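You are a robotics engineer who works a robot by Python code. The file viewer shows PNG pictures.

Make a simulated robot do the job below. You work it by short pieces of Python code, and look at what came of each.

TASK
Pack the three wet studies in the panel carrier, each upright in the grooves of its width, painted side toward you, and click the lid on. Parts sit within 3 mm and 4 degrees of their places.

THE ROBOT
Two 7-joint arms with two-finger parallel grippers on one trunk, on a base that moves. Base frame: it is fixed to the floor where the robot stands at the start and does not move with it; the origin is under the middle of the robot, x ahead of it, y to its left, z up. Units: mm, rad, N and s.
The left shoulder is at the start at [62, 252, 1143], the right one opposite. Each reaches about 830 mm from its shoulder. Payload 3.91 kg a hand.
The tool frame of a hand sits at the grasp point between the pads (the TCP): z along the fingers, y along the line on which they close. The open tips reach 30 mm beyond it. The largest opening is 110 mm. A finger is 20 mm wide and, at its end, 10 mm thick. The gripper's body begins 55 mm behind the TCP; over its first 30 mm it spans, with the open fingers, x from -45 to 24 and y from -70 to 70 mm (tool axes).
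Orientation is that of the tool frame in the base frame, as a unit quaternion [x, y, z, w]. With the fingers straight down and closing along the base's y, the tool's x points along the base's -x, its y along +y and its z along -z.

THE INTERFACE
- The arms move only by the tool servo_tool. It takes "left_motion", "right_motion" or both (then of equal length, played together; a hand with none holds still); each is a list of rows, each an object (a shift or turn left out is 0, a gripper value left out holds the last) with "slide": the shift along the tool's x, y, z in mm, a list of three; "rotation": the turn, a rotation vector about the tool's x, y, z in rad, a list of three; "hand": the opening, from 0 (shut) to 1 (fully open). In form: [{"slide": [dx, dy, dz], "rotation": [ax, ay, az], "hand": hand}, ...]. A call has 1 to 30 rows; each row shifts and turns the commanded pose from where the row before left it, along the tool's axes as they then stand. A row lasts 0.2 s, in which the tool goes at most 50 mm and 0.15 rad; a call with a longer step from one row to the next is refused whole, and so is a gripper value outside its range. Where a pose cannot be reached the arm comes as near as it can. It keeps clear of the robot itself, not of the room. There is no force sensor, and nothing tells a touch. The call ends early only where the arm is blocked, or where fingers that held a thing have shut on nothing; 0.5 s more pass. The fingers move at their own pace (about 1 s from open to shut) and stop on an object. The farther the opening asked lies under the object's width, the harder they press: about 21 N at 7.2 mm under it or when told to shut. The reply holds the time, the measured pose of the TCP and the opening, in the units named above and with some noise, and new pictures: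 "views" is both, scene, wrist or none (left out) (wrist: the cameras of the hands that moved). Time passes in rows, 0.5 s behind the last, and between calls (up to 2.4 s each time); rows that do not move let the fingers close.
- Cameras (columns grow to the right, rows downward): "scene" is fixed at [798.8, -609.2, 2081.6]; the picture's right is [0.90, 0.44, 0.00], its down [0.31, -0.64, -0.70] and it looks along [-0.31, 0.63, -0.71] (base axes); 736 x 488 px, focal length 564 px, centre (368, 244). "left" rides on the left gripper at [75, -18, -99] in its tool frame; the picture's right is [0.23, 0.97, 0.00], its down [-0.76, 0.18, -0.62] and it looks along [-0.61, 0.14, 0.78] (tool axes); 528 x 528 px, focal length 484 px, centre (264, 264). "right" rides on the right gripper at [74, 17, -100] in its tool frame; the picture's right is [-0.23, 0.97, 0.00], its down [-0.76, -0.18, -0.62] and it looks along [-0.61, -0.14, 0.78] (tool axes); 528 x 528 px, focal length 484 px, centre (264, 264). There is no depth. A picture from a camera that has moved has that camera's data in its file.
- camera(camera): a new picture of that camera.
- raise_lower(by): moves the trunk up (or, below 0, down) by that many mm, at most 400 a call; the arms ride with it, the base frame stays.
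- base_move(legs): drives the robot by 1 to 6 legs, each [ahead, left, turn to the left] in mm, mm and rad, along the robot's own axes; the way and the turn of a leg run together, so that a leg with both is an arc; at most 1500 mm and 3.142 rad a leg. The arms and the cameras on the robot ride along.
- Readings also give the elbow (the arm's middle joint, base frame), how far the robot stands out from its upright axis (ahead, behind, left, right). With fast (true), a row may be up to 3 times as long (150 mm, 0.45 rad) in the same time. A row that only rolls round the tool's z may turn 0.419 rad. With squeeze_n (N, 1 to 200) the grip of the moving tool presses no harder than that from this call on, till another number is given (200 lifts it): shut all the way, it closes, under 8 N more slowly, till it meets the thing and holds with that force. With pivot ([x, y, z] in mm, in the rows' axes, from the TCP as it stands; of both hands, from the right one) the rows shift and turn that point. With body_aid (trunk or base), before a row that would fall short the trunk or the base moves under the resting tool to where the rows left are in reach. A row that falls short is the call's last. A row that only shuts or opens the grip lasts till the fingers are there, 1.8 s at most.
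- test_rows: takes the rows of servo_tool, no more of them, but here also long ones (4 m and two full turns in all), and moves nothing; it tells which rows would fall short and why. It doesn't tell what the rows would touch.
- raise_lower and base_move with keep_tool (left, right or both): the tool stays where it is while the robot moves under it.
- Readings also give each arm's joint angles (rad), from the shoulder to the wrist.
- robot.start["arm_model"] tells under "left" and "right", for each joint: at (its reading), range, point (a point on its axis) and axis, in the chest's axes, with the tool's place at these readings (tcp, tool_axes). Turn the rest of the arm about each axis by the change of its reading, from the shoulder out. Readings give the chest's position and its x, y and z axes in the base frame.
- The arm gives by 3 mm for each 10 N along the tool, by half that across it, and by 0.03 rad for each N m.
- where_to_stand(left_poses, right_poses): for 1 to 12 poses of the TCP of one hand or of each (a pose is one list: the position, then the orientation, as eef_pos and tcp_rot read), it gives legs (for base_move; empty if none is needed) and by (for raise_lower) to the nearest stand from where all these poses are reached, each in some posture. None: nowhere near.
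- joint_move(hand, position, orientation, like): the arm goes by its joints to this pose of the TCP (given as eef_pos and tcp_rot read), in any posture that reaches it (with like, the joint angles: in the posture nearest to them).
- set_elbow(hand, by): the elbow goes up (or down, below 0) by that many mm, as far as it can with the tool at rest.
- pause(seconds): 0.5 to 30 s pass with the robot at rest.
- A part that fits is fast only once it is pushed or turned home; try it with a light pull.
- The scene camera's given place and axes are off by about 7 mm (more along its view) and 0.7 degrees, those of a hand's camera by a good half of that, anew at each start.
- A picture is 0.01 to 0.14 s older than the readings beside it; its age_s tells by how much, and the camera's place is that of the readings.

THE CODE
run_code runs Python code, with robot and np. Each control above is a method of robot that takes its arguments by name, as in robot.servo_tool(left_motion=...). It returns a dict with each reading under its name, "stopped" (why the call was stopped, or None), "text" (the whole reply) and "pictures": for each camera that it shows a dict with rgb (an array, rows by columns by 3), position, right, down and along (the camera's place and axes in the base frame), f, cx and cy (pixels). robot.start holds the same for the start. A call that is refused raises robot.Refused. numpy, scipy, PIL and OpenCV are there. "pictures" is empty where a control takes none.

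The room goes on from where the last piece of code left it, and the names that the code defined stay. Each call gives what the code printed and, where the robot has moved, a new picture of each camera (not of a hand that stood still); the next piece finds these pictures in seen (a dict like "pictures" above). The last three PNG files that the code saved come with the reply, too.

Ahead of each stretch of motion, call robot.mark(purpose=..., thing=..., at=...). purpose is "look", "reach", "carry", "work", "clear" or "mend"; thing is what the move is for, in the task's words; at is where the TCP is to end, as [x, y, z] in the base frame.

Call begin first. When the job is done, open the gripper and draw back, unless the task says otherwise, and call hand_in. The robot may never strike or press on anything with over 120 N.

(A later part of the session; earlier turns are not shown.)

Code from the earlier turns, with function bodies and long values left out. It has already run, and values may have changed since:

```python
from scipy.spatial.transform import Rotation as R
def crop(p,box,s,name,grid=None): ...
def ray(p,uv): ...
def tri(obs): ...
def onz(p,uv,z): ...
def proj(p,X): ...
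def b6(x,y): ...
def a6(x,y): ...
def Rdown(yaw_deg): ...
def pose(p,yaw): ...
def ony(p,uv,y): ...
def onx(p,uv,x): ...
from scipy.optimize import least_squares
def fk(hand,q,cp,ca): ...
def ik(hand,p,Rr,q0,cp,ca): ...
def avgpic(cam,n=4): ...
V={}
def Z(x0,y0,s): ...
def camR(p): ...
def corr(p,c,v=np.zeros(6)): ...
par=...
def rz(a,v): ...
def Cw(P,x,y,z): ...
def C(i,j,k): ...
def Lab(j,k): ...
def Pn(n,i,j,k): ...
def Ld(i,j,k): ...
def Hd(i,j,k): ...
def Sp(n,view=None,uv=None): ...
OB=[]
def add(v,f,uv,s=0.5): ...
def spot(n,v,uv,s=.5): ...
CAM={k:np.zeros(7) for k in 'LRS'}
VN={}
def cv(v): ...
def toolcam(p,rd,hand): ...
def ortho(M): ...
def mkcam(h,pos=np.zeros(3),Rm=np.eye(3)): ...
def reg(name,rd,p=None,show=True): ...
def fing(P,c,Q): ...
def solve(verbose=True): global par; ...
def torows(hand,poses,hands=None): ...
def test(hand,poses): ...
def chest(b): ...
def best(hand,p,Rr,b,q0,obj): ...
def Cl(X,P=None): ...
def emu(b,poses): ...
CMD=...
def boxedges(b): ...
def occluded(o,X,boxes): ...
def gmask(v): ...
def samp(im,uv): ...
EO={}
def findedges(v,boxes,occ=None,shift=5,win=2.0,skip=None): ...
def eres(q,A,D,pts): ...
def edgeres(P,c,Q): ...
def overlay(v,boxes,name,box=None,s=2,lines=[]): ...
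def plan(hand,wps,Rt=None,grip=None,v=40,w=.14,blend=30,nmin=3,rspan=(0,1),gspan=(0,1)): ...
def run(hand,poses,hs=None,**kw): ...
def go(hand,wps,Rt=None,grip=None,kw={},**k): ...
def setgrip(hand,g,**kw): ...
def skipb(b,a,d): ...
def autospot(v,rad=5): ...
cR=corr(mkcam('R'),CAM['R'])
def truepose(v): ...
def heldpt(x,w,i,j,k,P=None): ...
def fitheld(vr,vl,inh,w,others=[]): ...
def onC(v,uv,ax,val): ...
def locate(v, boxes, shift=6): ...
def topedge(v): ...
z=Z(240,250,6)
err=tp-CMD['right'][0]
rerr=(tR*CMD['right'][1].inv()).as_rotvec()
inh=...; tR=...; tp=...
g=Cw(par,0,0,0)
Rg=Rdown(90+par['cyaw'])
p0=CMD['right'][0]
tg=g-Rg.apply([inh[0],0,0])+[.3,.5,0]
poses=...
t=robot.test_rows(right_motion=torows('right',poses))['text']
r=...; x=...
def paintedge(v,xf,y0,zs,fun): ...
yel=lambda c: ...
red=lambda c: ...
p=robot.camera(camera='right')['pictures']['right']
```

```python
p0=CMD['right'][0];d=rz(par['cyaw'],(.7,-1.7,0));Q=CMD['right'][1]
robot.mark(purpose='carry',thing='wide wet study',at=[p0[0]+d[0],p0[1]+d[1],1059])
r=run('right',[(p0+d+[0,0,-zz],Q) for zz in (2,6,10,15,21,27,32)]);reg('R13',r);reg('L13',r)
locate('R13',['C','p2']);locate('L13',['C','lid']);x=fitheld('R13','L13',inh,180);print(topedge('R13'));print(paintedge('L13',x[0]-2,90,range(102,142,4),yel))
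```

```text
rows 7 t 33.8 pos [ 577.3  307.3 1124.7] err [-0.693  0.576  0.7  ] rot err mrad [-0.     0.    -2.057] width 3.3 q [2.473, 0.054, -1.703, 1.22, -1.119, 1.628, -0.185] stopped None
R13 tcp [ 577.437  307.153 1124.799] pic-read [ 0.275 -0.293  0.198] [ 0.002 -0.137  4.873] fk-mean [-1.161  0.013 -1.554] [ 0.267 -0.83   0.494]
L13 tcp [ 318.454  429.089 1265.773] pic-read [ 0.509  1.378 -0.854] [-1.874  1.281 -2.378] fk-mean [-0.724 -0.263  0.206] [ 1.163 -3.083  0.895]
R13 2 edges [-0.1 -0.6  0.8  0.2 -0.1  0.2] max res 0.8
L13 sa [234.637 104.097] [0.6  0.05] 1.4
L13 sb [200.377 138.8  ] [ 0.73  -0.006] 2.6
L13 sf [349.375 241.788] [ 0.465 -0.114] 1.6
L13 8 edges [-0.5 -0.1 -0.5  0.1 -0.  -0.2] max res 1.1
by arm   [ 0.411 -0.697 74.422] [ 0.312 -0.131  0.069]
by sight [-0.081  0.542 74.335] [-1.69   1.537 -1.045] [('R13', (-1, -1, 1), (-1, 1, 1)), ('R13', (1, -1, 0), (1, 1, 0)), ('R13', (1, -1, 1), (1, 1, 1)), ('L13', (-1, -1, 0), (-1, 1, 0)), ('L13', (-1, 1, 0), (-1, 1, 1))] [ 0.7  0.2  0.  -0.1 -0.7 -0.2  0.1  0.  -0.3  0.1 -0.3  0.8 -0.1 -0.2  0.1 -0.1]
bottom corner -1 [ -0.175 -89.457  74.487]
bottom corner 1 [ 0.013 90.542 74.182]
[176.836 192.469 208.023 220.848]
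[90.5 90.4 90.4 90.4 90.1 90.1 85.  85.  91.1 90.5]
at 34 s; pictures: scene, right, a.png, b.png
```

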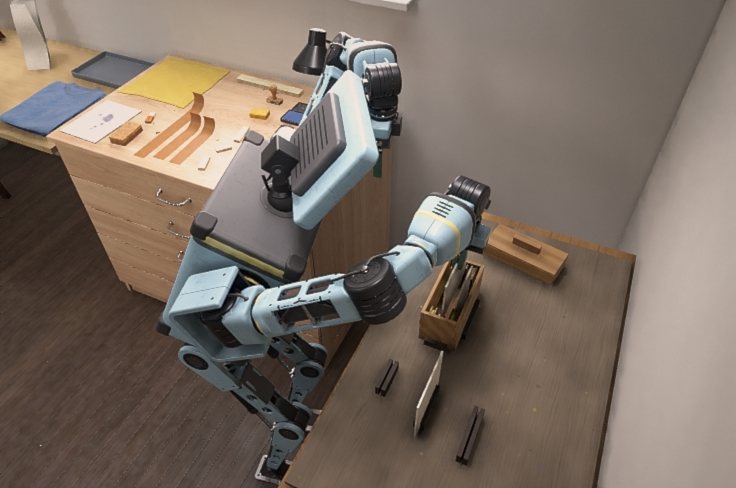

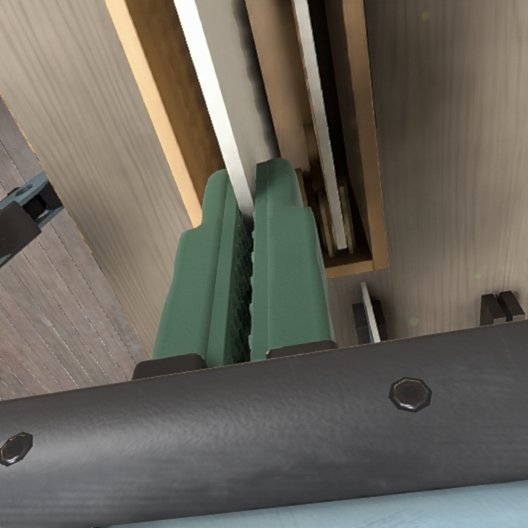

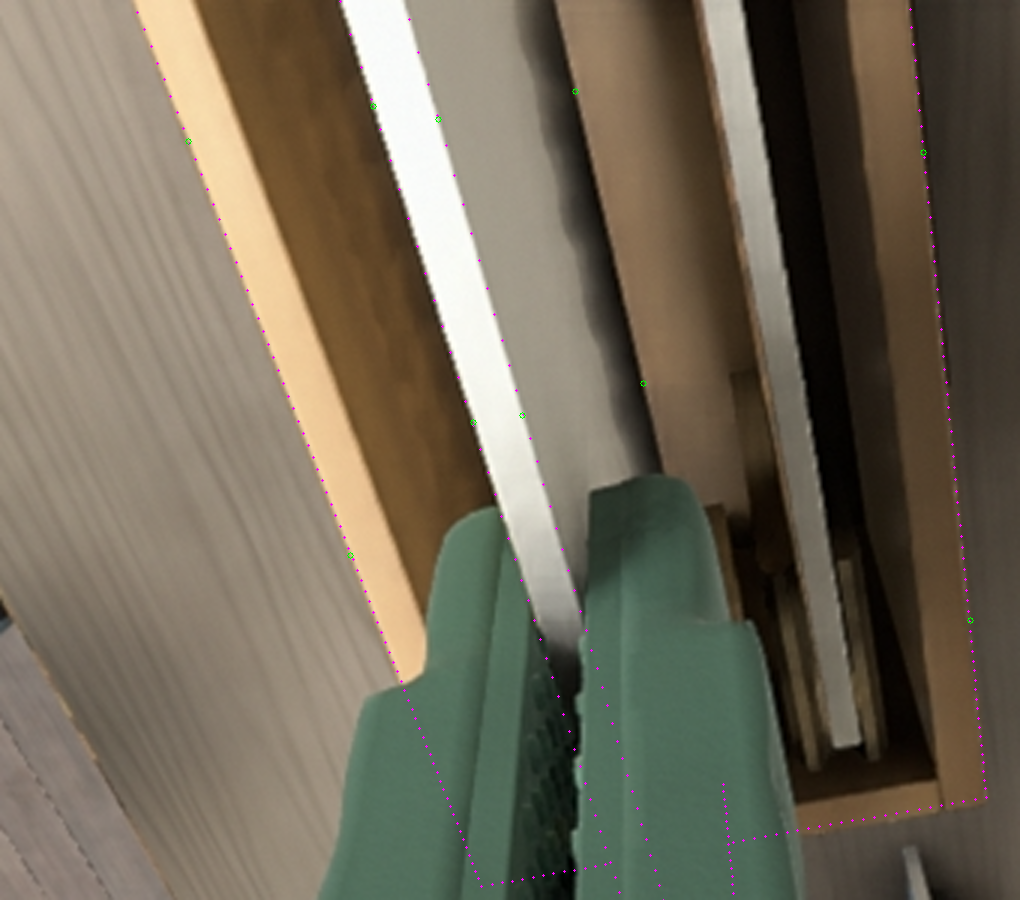

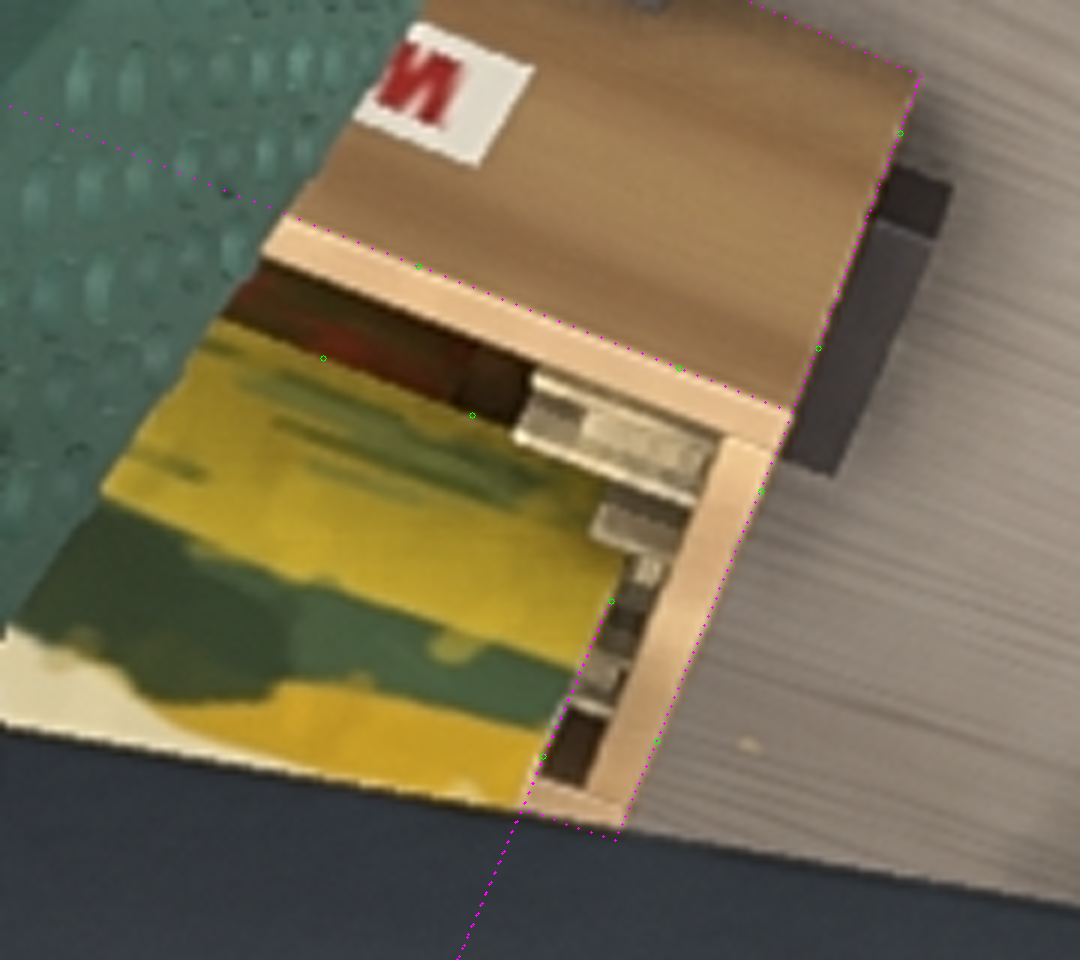

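```python
for uv in ((303.7,153.2),(340,155),(353,196),(370,196),(385,250)):
    for xx in (9.5,7): print(uv,onx(cR,uv,xx)-[0,15.7,0])
for uv in ((195.2,176.8),(160,192),(151,233),(128,245)):
    for xx in (9.5,7): print(uv,onx(cR,uv,xx)+[0,15.7,0])
p0=CMD['right'][0]
r=go('right',[p0+[-.4,0,-67]],v=12);reg('R14',r);reg('L14',r)
locate('R14',['C','p2']);locate('L14',['C','lid'])
x=fitheld('R14','L14',inh,180,['C']);print(topedge('R14'))
```

```text
(303.7, 153.2) [ 9.5    0.531 30.281]
(303.7, 153.2) [ 7.     0.402 35.416]
(340, 155) [ 9.5   10.203 24.559]
(340, 155) [ 7.    10.464 29.463]
(353, 196) [ 9.5   10.617  2.632]
(353, 196) [ 7.    10.895  6.651]
(370, 196) [ 9.5   14.375  1.174]
(370, 196) [ 7.    14.804  5.134]
(385, 250) [  9.5    13.833 -19.637]
(385, 250) [  7.     14.241 -16.518]
(195.2, 176.8) [ 9.5   -0.449 30.109]
(195.2, 176.8) [ 7.    -1.886 35.238]
(160, 192) [  9.5   -10.56   25.288]
(160, 192) [  7.    -12.405  30.221]
(151, 233) [ 9.5   -9.178  4.145]
(151, 233) [  7.    -10.967   8.224]
(128, 245) [  9.5   -14.631   0.688]
(128, 245) [  7.    -16.641   4.628]
rows 8 t 35.6 pos [ 578.3  306.3 1056.8] err [ 0.707 -0.424 -0.2  ] rot err mrad [-2.789 -2.867 -2.057] width 3.3 q [2.388, 0.075, -1.773, 1.319, -1.18, 1.506, -0.14] stopped None
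R14 tcp [ 578.14   306.02  1057.581] pic-read [-0.32  -0.561  1.563] [1.709 1.698 2.231] fk-mean [-0.508  0.433  0.028] [-2.362 -0.323  1.065]
L14 tcp [ 318.265  429.187 1265.68 ] pic-read [ 0.53   1.375 -0.841] [-1.96   1.031 -2.292] fk-mean [ 0.4   -0.32   0.515] [ 1.758 -1.362  0.999]
R14 sd [460.504  43.298] [0.93  1.473] 2.5
R14 2 edges [-0.7 -0.5 -0.1  0.4 -0.  -0.1] max res 0.7
L14 sa [234.541 104.158] [ 0.66 -0.01] 1.4
L14 sb [200.237 138.828] [ 0.74  -0.089] 2.7
L14 sf [349.25  241.828] [ 0.472 -0.178] 1.6
L14 10 edges [-0.4 -2.6  1.3 -1.3  0.4  7. ] max res 7.9
by arm   [ 0.973 -1.545  7.821] [-1.339 -2.011 -0.851]
by sight [ 0.86  -1.312  7.409] [-1.93  -3.577 -1.706] [('R14', (-1, -1, 1), (-1, 1, 1)), ('R14', (1, -1, 1), (1, 1, 1)), ('L14', (-1, -1, 1), (-1, 1, 1)), ('L14', (-1, 1, 0), (-1, 1, 1))] [ 0.3  0.2 -0.1 -0.3 -0.8  0.5  0.  -0.1 -0.1  0.2 -0.5 -0.  -0.1 -0.1]
bottom corner -1 [  0.706 -91.312   7.582]
bottom corner 1 [ 1.014 88.687  7.235]
[176.73  192.453 207.906 220.824]
at 36 s; pictures: scene, right, a.png, b.png
```

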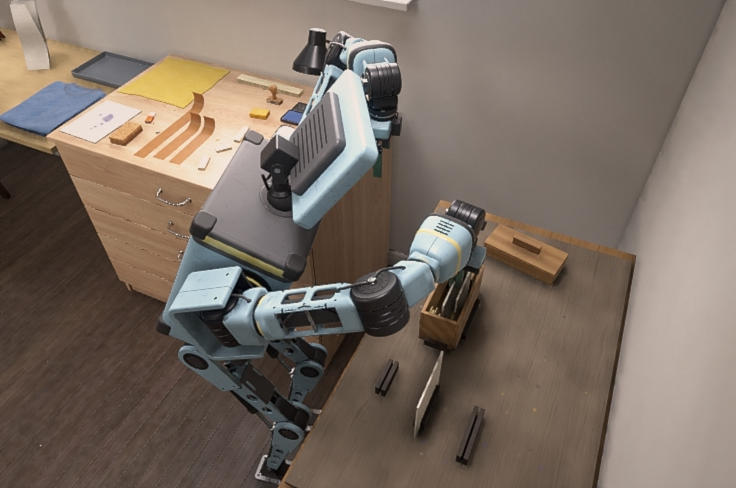

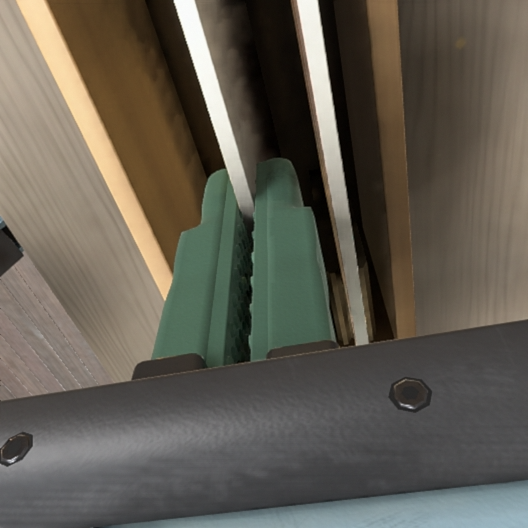

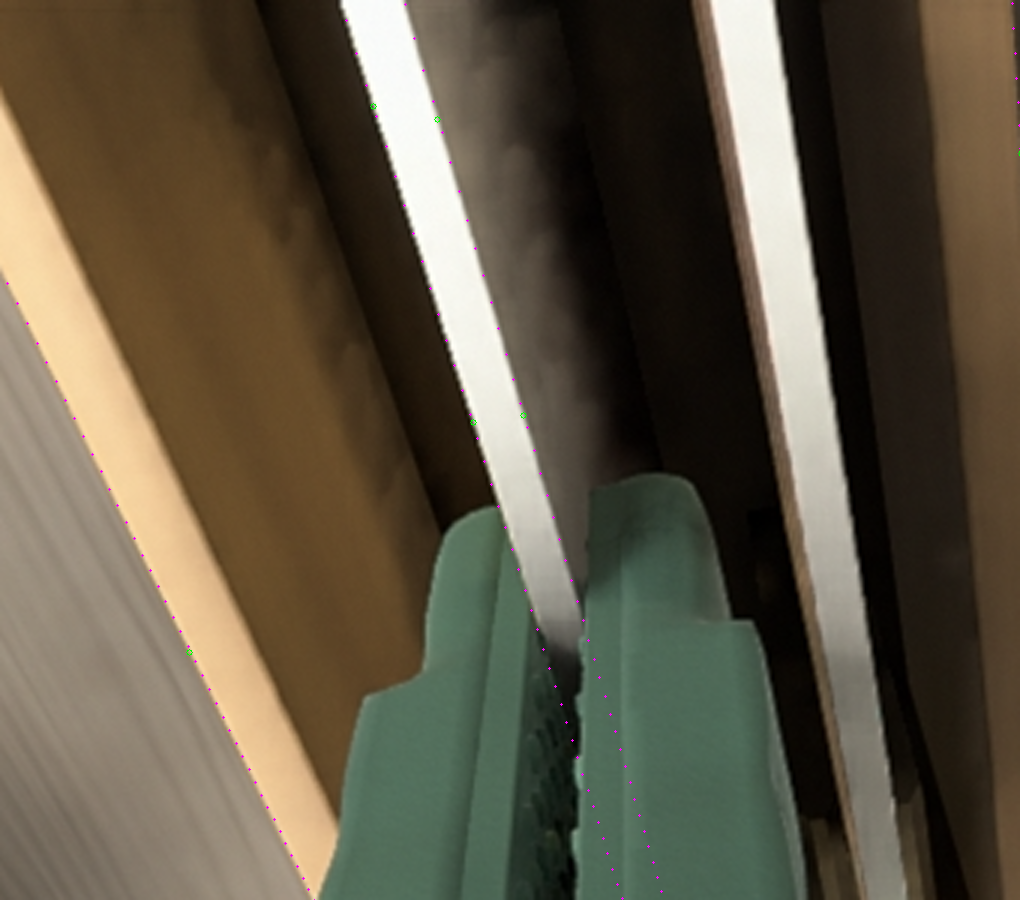

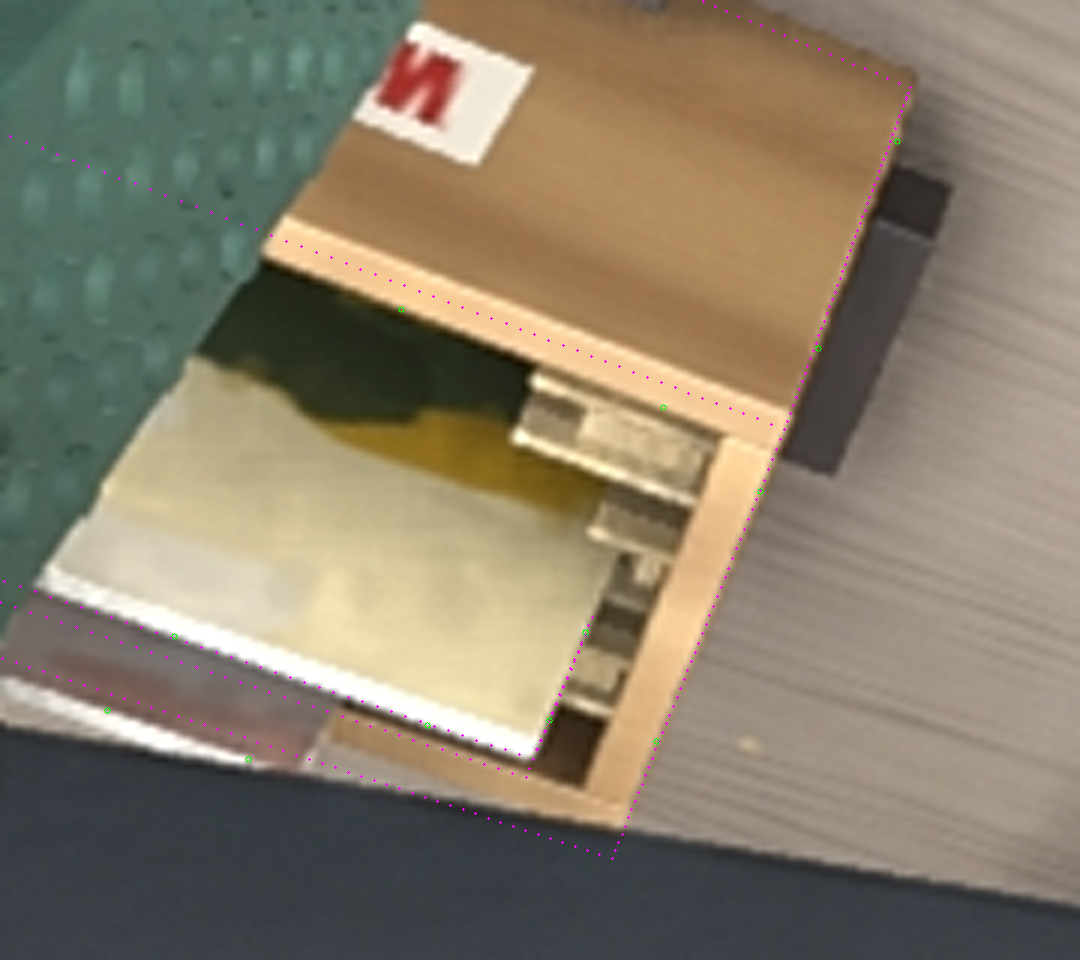

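```python
EO['L14']=[];EO['L8']=[];VN['L14']=VN['L13'].copy()
p0=CMD['right'][0].copy()
robot.mark(purpose='clear',thing='wide wet study',at=[p0[0],p0[1],1092])
r=setgrip('right',13/110)
r=go('right',[[p0[0],p0[1],1092]],v=20)
tg=np.array([par['p2x'],par['p2y'],par['zt']+par['ph']+10])
robot.mark(purpose='reach',thing='middle-sized wet study',at=tg.tolist())
r=go('right',[[p0[0]+3,p0[1]-20,1112],[tg[0],tg[1]+10,1112],[tg[0]+.7,tg[1]+.7,1090]],Rdown(90+par['p2a']),grip=30/110,v=45,gspan=(.1,.8));reg('R15',r)
locate('R15',['p2'],8);overlay('R15',['p2'],'a.png');crop(V['R15'],(240,250,380,390),6,'b.png',10)
```

```text
rows 1 t 36.2 pos [ 577.9  304.5 1055.8] err [ 0.307 -2.224 -1.2  ] rot err mrad [-5.618 -2.906 -2.057] width 13.2 q [2.386, 0.077, -1.773, 1.321, -1.182, 1.504, -0.14] stopped None
rows 3 t 37.3 pos [ 576.9  307.9 1092. ] err [-0.693  1.176  0.   ] rot err mrad [-2.789 -2.867 -2.057] width 13.2 q [2.429, 0.063, -1.737, 1.269, -1.148, 1.569, -0.162] stopped None
rows 9 t 39.7 pos [ 624.    27.7 1090.3] err [-0.932  0.267  0.3  ] rot err mrad [ 0.038 -2.828  1.067] width 30.8 q [2.51, 0.843, -1.799, 1.791, -1.234, 1.634, -0.41] stopped None
R15 tcp [ 624.867   27.725 1090.764] pic-read [1.734 0.05  0.928] [4.47  0.466 2.549] fk-mean [0.195 0.257 0.872] [ 0.552 -1.001 -2.956]
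R15 sj [118.095 213.358] [0.807 0.025] 1.8
R15 3 edges [ 0.1 -0.1 -0.4 -0.  -0.4 -0. ] max res 0.7
at 40 s; pictures: scene, right, a.png, b.png
```

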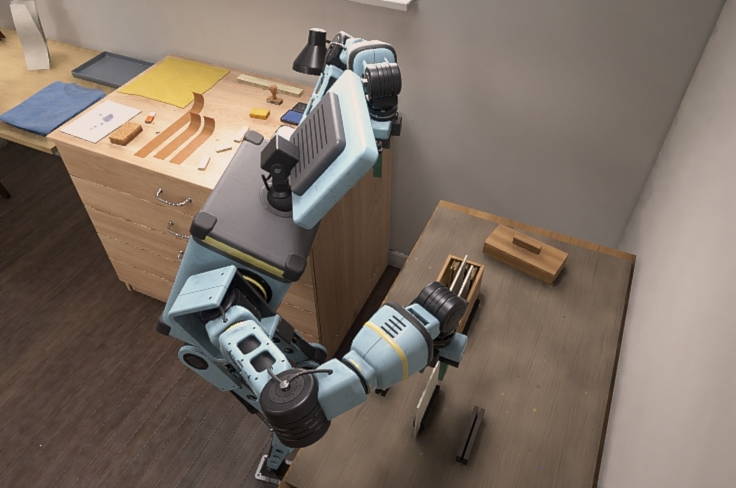

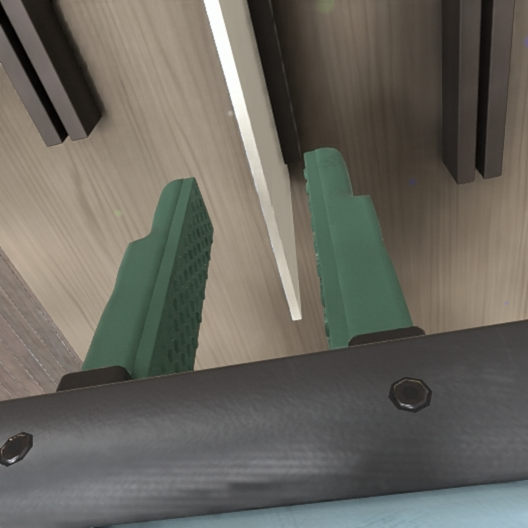

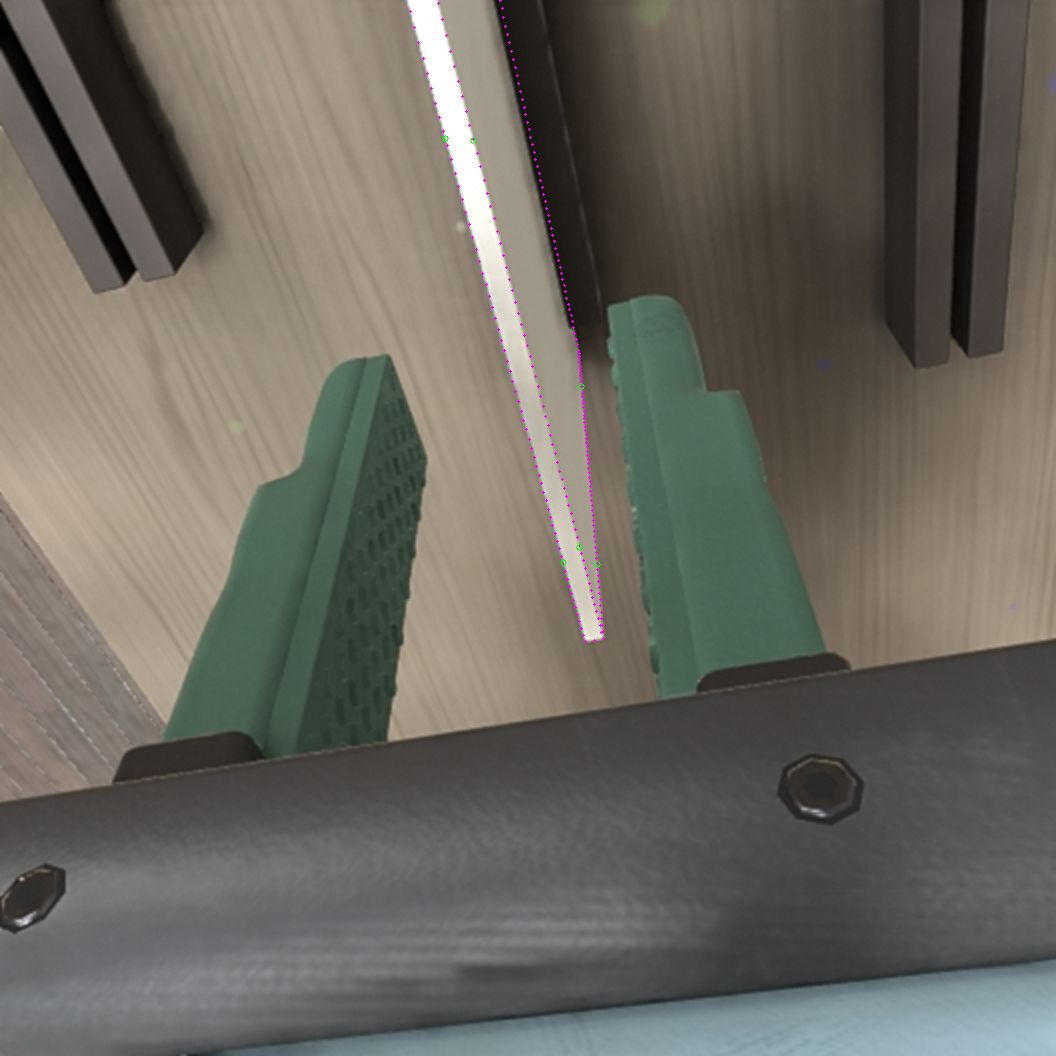

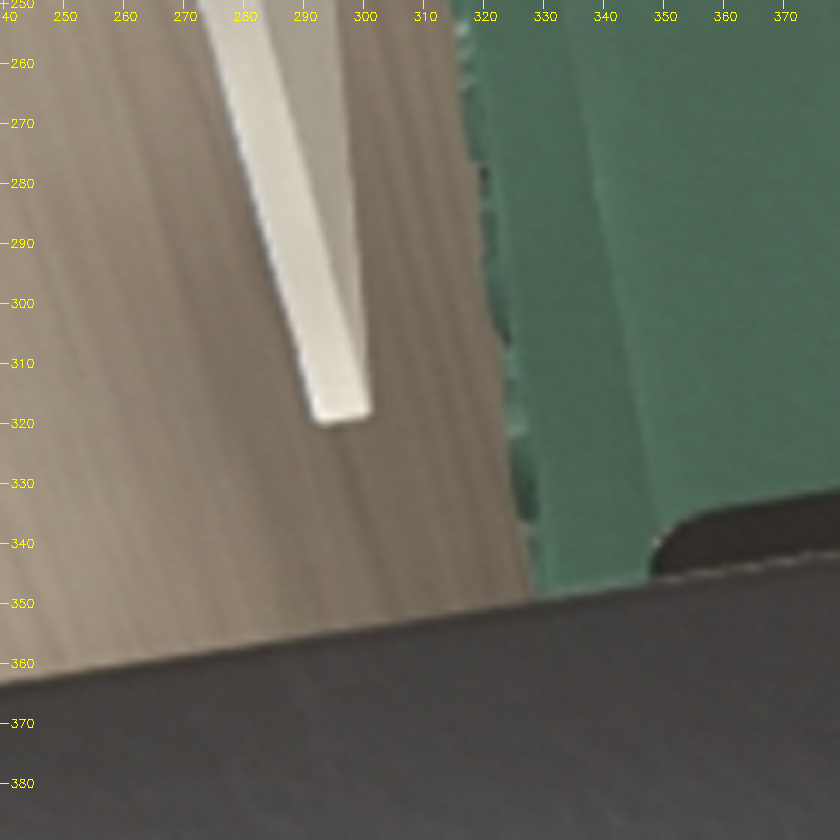

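```python
z=Z(240,250,6)
add('R15',Pn(2,-1,-1,1),z(316,425));add('R15',Pn(2,1,-1,1),z(373,415));solve(False)
tp,tR=truepose('R15');err=tp-CMD['right'][0];rerr=(tR*CMD['right'][1].inv()).as_rotvec();print(err,rerr*1000)
tg=np.array([par['p2x'],par['p2y'],par['zt']+par['ph']+10])-err*.5;print(tg)
r=go('right',[tg],R.from_rotvec(-rerr*.3)*Rdown(90+par['p2a']),grip=18/110,v=18);reg('R16',r);locate('R16',['p2'],6)
tp,tR=truepose('R16');inh=tR.inv().apply(Pn(2,0,0,1)(par)-tp);print('panel top centre in tool',inh,(tR*Rdown(90+par['p2a']).inv()).as_rotvec()*1000)
assert abs(inh[1])<2.5
r=setgrip('right',0);reg('R17',r);print(topedge('R17'));assert 2.5<r['right_width']<4.5
g=Cw(par,-24,0,0);Rg=Rdown(90+par['cyaw']);p0=CMD['right'][0]
tg=g-Rg.apply([inh[0],0,0])+[.5,-.3,0]
poses,hs=plan('right',[[p0[0],p0[1],1110],[p0[0]-10,p0[1]+45,1205],[tg[0],tg[1]-15,1205],[tg[0],tg[1],1185],[tg[0],tg[1],1155]],Rg,v=35,blend=30)
t=robot.test_rows(right_motion=torows('right',poses))['text'];print(t)
if t.startswith('every'):
    robot.mark(purpose='carry',thing='middle-sized wet study',at=[tg[0],tg[1],1059])
    r=run('right',poses);reg('R18',r);reg('L18',r);ALL=['C','lid','hd']
    locate('R18',['C']);locate('L18',['C','lid'],2);x=fitheld('R18','L18',inh,150);print(topedge('R18'))
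```

```text
[-0.106  0.374  0.99 ] [ 2.196 -2.309  1.906]
[ 624.265   26.548 1050.011]
rows 4 t 41.0 pos [ 623.6   26.3 1049.8] err [-0.665 -0.248 -0.211] rot err mrad [ 0.697 -3.521  1.617] width 19.2 q [2.44, 0.869, -1.82, 1.845, -1.299, 1.567, -0.391] stopped None
R16 tcp [ 624.215   25.972 1050.264] pic-read [ 1.229 -0.656  0.927] [2.155 2.243 0.84 ] fk-mean [-0.73  -0.038 -0.111] [ 1.005  0.237 -1.049]
R16 sj [101.901 246.484] [-0.06  -0.086] 2.0
R16 2 edges [-0.1  0.1 -0.   0.   0.1 -0.1] max res 1.0
panel top centre in tool [0.769 0.023 9.804] [ 1.144 -1.743  1.754]
rows 1 t 41.5 pos [ 623.6   26.5 1050. ] err [-0.665 -0.048 -0.011] rot err mrad [ 0.697 -3.521  1.617] width 3.4 q [2.44, 0.869, -1.82, 1.845, -1.299, 1.567, -0.389] stopped None
R17 tcp [ 624.2     26.179 1050.453] pic-read [ 1.199 -0.642  0.906] [2.302 1.562 0.872] fk-mean [-0.771 -0.134 -0.275] [ 0.842  0.546 -3.055]
[177.789 193.514 208.98  221.691]
every row is in reach
rows 15 t 44.9 pos [ 554.8  306.2 1154.6] err [ 1.209  1.655 -0.4  ] rot err mrad [ 0.     0.    -1.954] width 3.4 q [2.559, 0.051, -1.712, 1.25, -1.035, 1.641, -0.154] stopped None
R18 tcp [ 554.573  306.081 1155.6  ] pic-read [-0.455 -0.237  2.001] [ 1.253 -0.369  2.83 ] fk-mean [-1.96   0.99  -1.018] [-2.431 -0.603  0.684]
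L18 tcp [ 318.267  429.282 1265.829] pic-read [ 0.534  1.365 -0.742] [-2.043  1.007 -2.319] fk-mean [-1.364  0.324  0.628] [-0.111 -1.503  0.558]
R18 sc [193.427  54.875] [ 8.042 -2.244] 3.1
R18 2 edges [ 3.3 -1.1  1.  -0.2  0.1 -0.8] max res 20.0
L18 sa [234.689 104.181] [0.609 0.113] 1.5
L18 sb [200.389 138.833] [0.657 0.047] 2.6
L18 sf [349.362 241.812] [ 0.447 -0.031] 1.6
L18 8 edges [-0.5 -0.  -0.4  0.1 -0.1 -0.3] max res 1.0
by arm   [-19.921   0.83  104.1  ] [0.515 0.386 0.471]
by sight [-20.407  -0.436 102.168] [-11.141   0.649   3.244] [('R18', (-1, -1, 1), (-1, 1, 1)), ('R18', (1, -1, 0), (1, 1, 0)), ('R18', (1, -1, 1), (1, 1, 1)), ('L18', (-1, -1, 0), (-1, 1, 0)), ('L18', (-1, 1, 0), (-1, 1, 1))] [ 0.2  0.5  0.3  0.1 -0.8  0.  -0.6 -0.5 -0.1  0.3 -0.3 -0.8 -2.4 -1.   0.   0.2]
bottom corner -1 [-20.164 -75.431 103.004]
bottom corner 1 [-20.651  74.559 101.333]
[177.909 193.55  209.222 221.808]
at 45 s; pictures: scene, right, a.png, b.png
```

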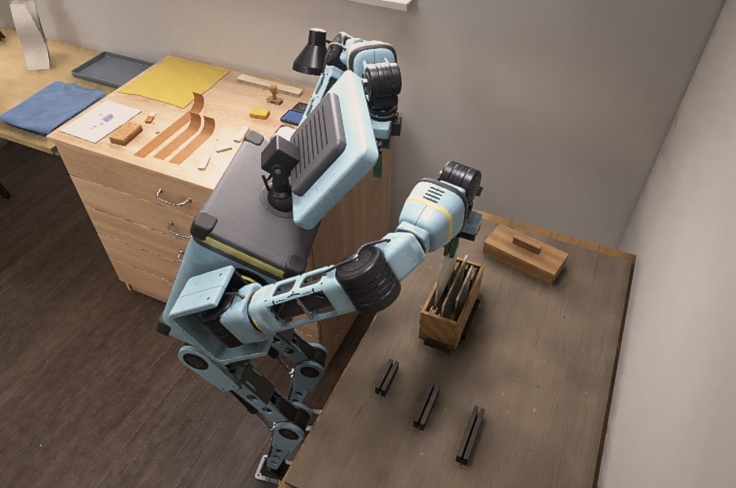

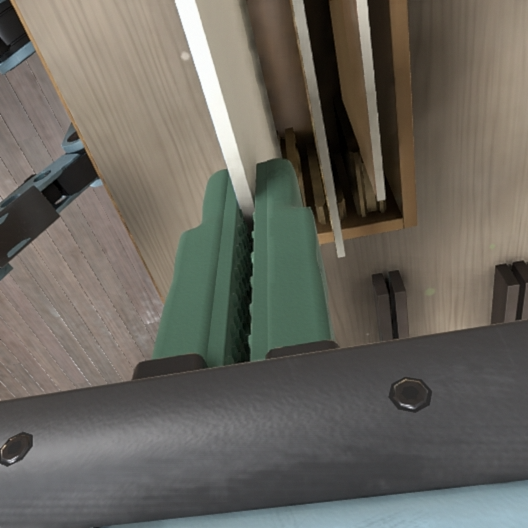

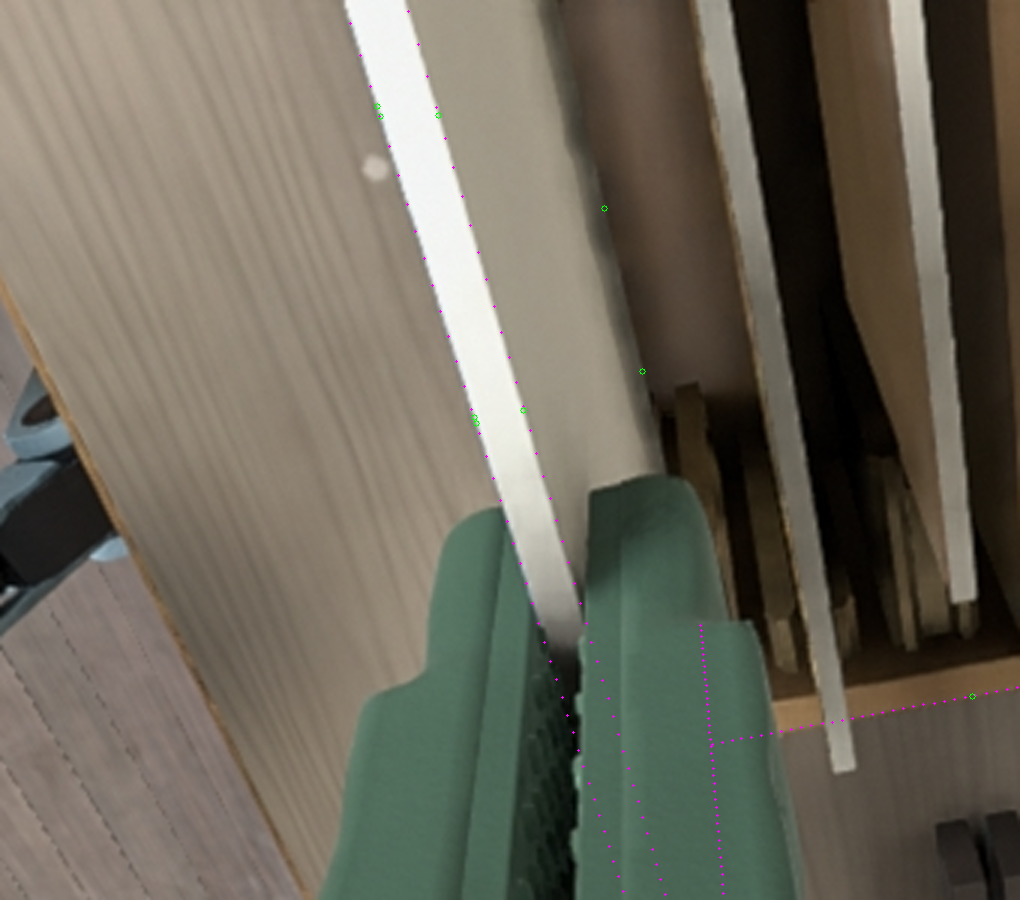

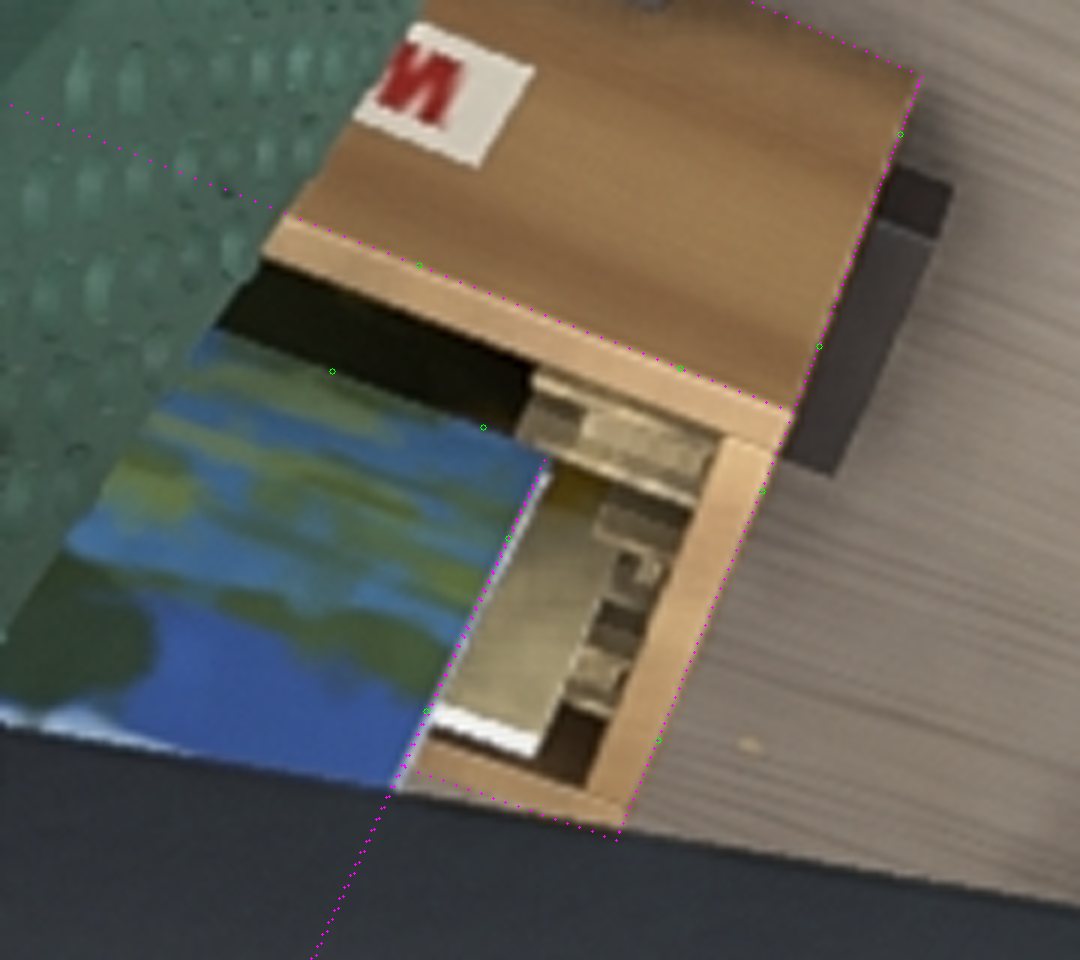

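```python
OB[:]=[o for o in OB if o[0]!='R18']
def relocate(v):
    ob=[o for o in OB if o[0]==v];vs=np.r_[[.8]*3,[.0015]*3]
    def f(x):
        q=corr(V[v],CAM[v[0]],x*vs);return np.concatenate([x]+[(proj(q,fn(par))-uv)/s for _,fn,uv,s in ob]+[eres(q,e[3](par),e[4](par),e[5])/.5 for e in EO[v]])
    rr=least_squares(f,np.zeros(6),loss='soft_l1',f_scale=2);VN[v]=rr.x*vs;print(v,len(EO[v]),'edges',rr.fun.round(1))
skipn=lambda b,a,d:skipb(b,a,d) or (a[0]==-1 and d[0]==-1) or a[2]!=d[2]
VN['R18']=np.zeros(6);spot('sc','R18',(185,55.8));findedges('R18',['C'],shift=3,skip=skipn);relocate('R18')
x=fitheld('R18','L18',inh,150);overlay('R18',['C'],'a.png',box=(160,0,460,300),s=3)
z=Z(60,0,3)
for uv in ((676,385),(699,382)): print(onC('R18',z(*uv),1,-68.4))
```

```text
R18 2 edges [ 0.1 -0.5  1.5 -0.3  0.2 -0.7  0.2  1.7  0.7  0.8  0.2 -0.2]
by arm   [-22.56    0.769 104.09 ] [0.332 0.338 0.413]
by sight [-22.818   0.015 103.953] [-3.096  0.712 -0.531] [('R18', (-1, -1, 1), (-1, 1, 1)), ('R18', (1, -1, 0), (1, 1, 0)), ('R18', (1, -1, 1), (1, 1, 1)), ('L18', (-1, -1, 0), (-1, 1, 0)), ('L18', (-1, 1, 0), (-1, 1, 1))] [ 0.8  0.6  0.2 -0.3 -0.9 -0.5  0.4 -0.2  0.3 -0.1 -0.2 -0.5 -0.2 -0.3  0.  -0.1]
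bottom corner -1 [-22.858 -74.984 104.185]
bottom corner 1 [-22.779  75.015 103.721]
[-20.924 -68.4     8.096]
[-15.368 -68.4     9.341]
at 45 s; pictures: b.png, a.png
```

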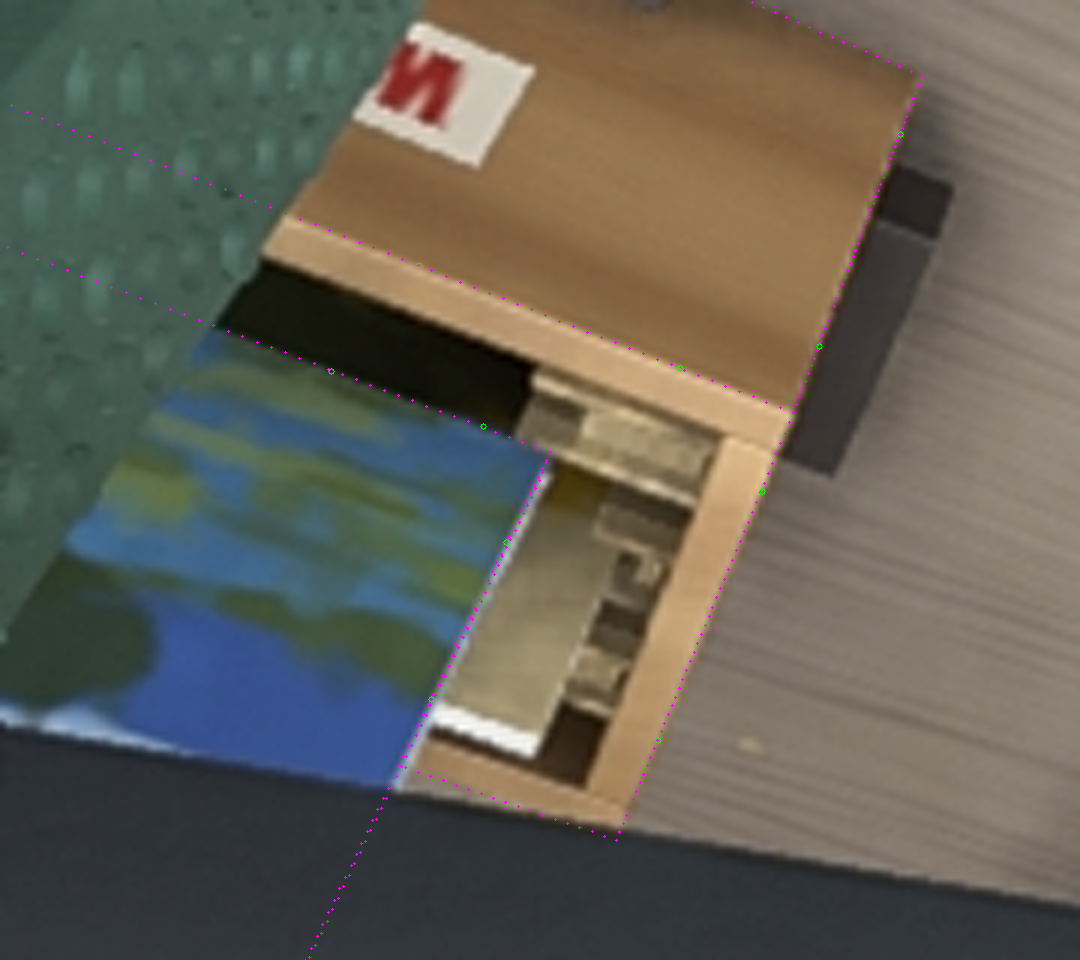

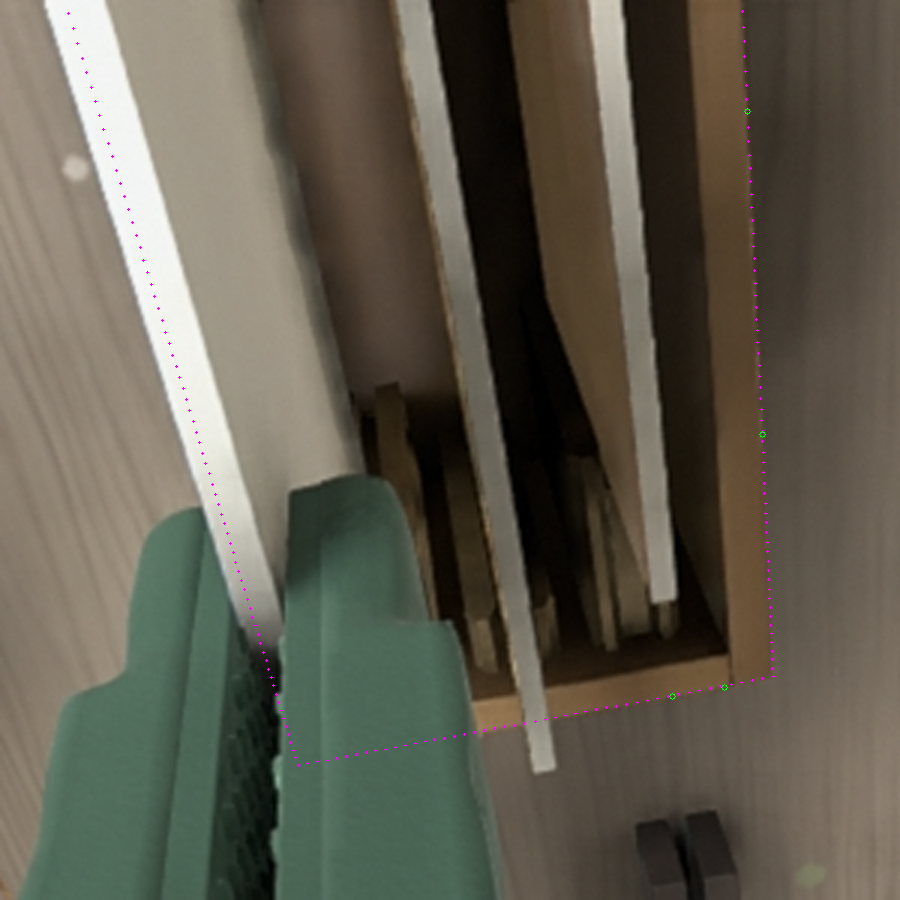

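```python
p0=CMD['right'][0];d=rz(par['cyaw'],(-.8,.1,0));Q=CMD['right'][1]
robot.mark(purpose='carry',thing='middle-sized wet study',at=[p0[0]+d[0],p0[1]+d[1],1059])
r=run('right',[(p0+d+[0,0,-zz],Q) for zz in (2,5,9,14,20,26,30)]);reg('R19',r);reg('L19',r)
findedges('R19',['C'],shift=4,skip=skipn);relocate('R19');locate('L19',['C','lid'],2);x=fitheld('R19','L19',inh,150,['C']);print(topedge('R19'))
```

```text
rows 7 t 46.6 pos [ 552.9  305.7 1124.3] err [ 0.112  1.077 -0.7  ] rot err mrad [-1.395 -1.434 -1.954] width 3.4 q [2.52, 0.068, -1.733, 1.319, -1.066, 1.585, -0.119] stopped None
R19 tcp [ 553.139  305.724 1124.671] pic-read [0.479 0.048 0.741] [0.635 0.428 3.763] fk-mean [-1.958  0.501 -0.726] [-2.932  1.25  -1.308]
L19 tcp [ 318.454  429.139 1265.723] pic-read [ 0.509  1.278 -0.754] [-1.874  1.281 -2.378] fk-mean [-1.02   0.587  0.738] [ 1.151 -2.972  0.901]
R19 2 edges [-0.3 -0.1  0.1  0.  -0.1 -0.1  0.2 -0.1 -0.   0.1]
L19 sa [234.631 104.13 ] [0.383 0.085] 1.4
L19 sb [200.34  138.695] [ 0.457 -0.083] 2.6
L19 sf [349.386 241.812] [ 0.301 -0.039] 1.6
L19 8 edges [-0.3 -0.  -0.3  0.1  0.  -0.2] max res 1.0
by arm   [-24.02    0.829  74.232] [-1.004 -1.021 -0.083]
by sight [-24.038   1.084  73.912] [-3.166 -2.831 -1.764] [('R19', (-1, -1, 1), (-1, 1, 1)), ('R19', (1, -1, 1), (1, 1, 1)), ('L19', (-1, 1, 0), (-1, 1, 1))] [ 0.9  0.7 -0.9 -0.7 -0.1  0.1 -0.   0.2 -0.4 -0.2 -0.2 -0.1]
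bottom corner -1 [-24.171 -73.916  74.149]
bottom corner 1 [-23.906  76.083  73.674]
[178.14  193.65  209.289 221.96 ]
at 47 s; pictures: scene, right, a.png, b.png
```

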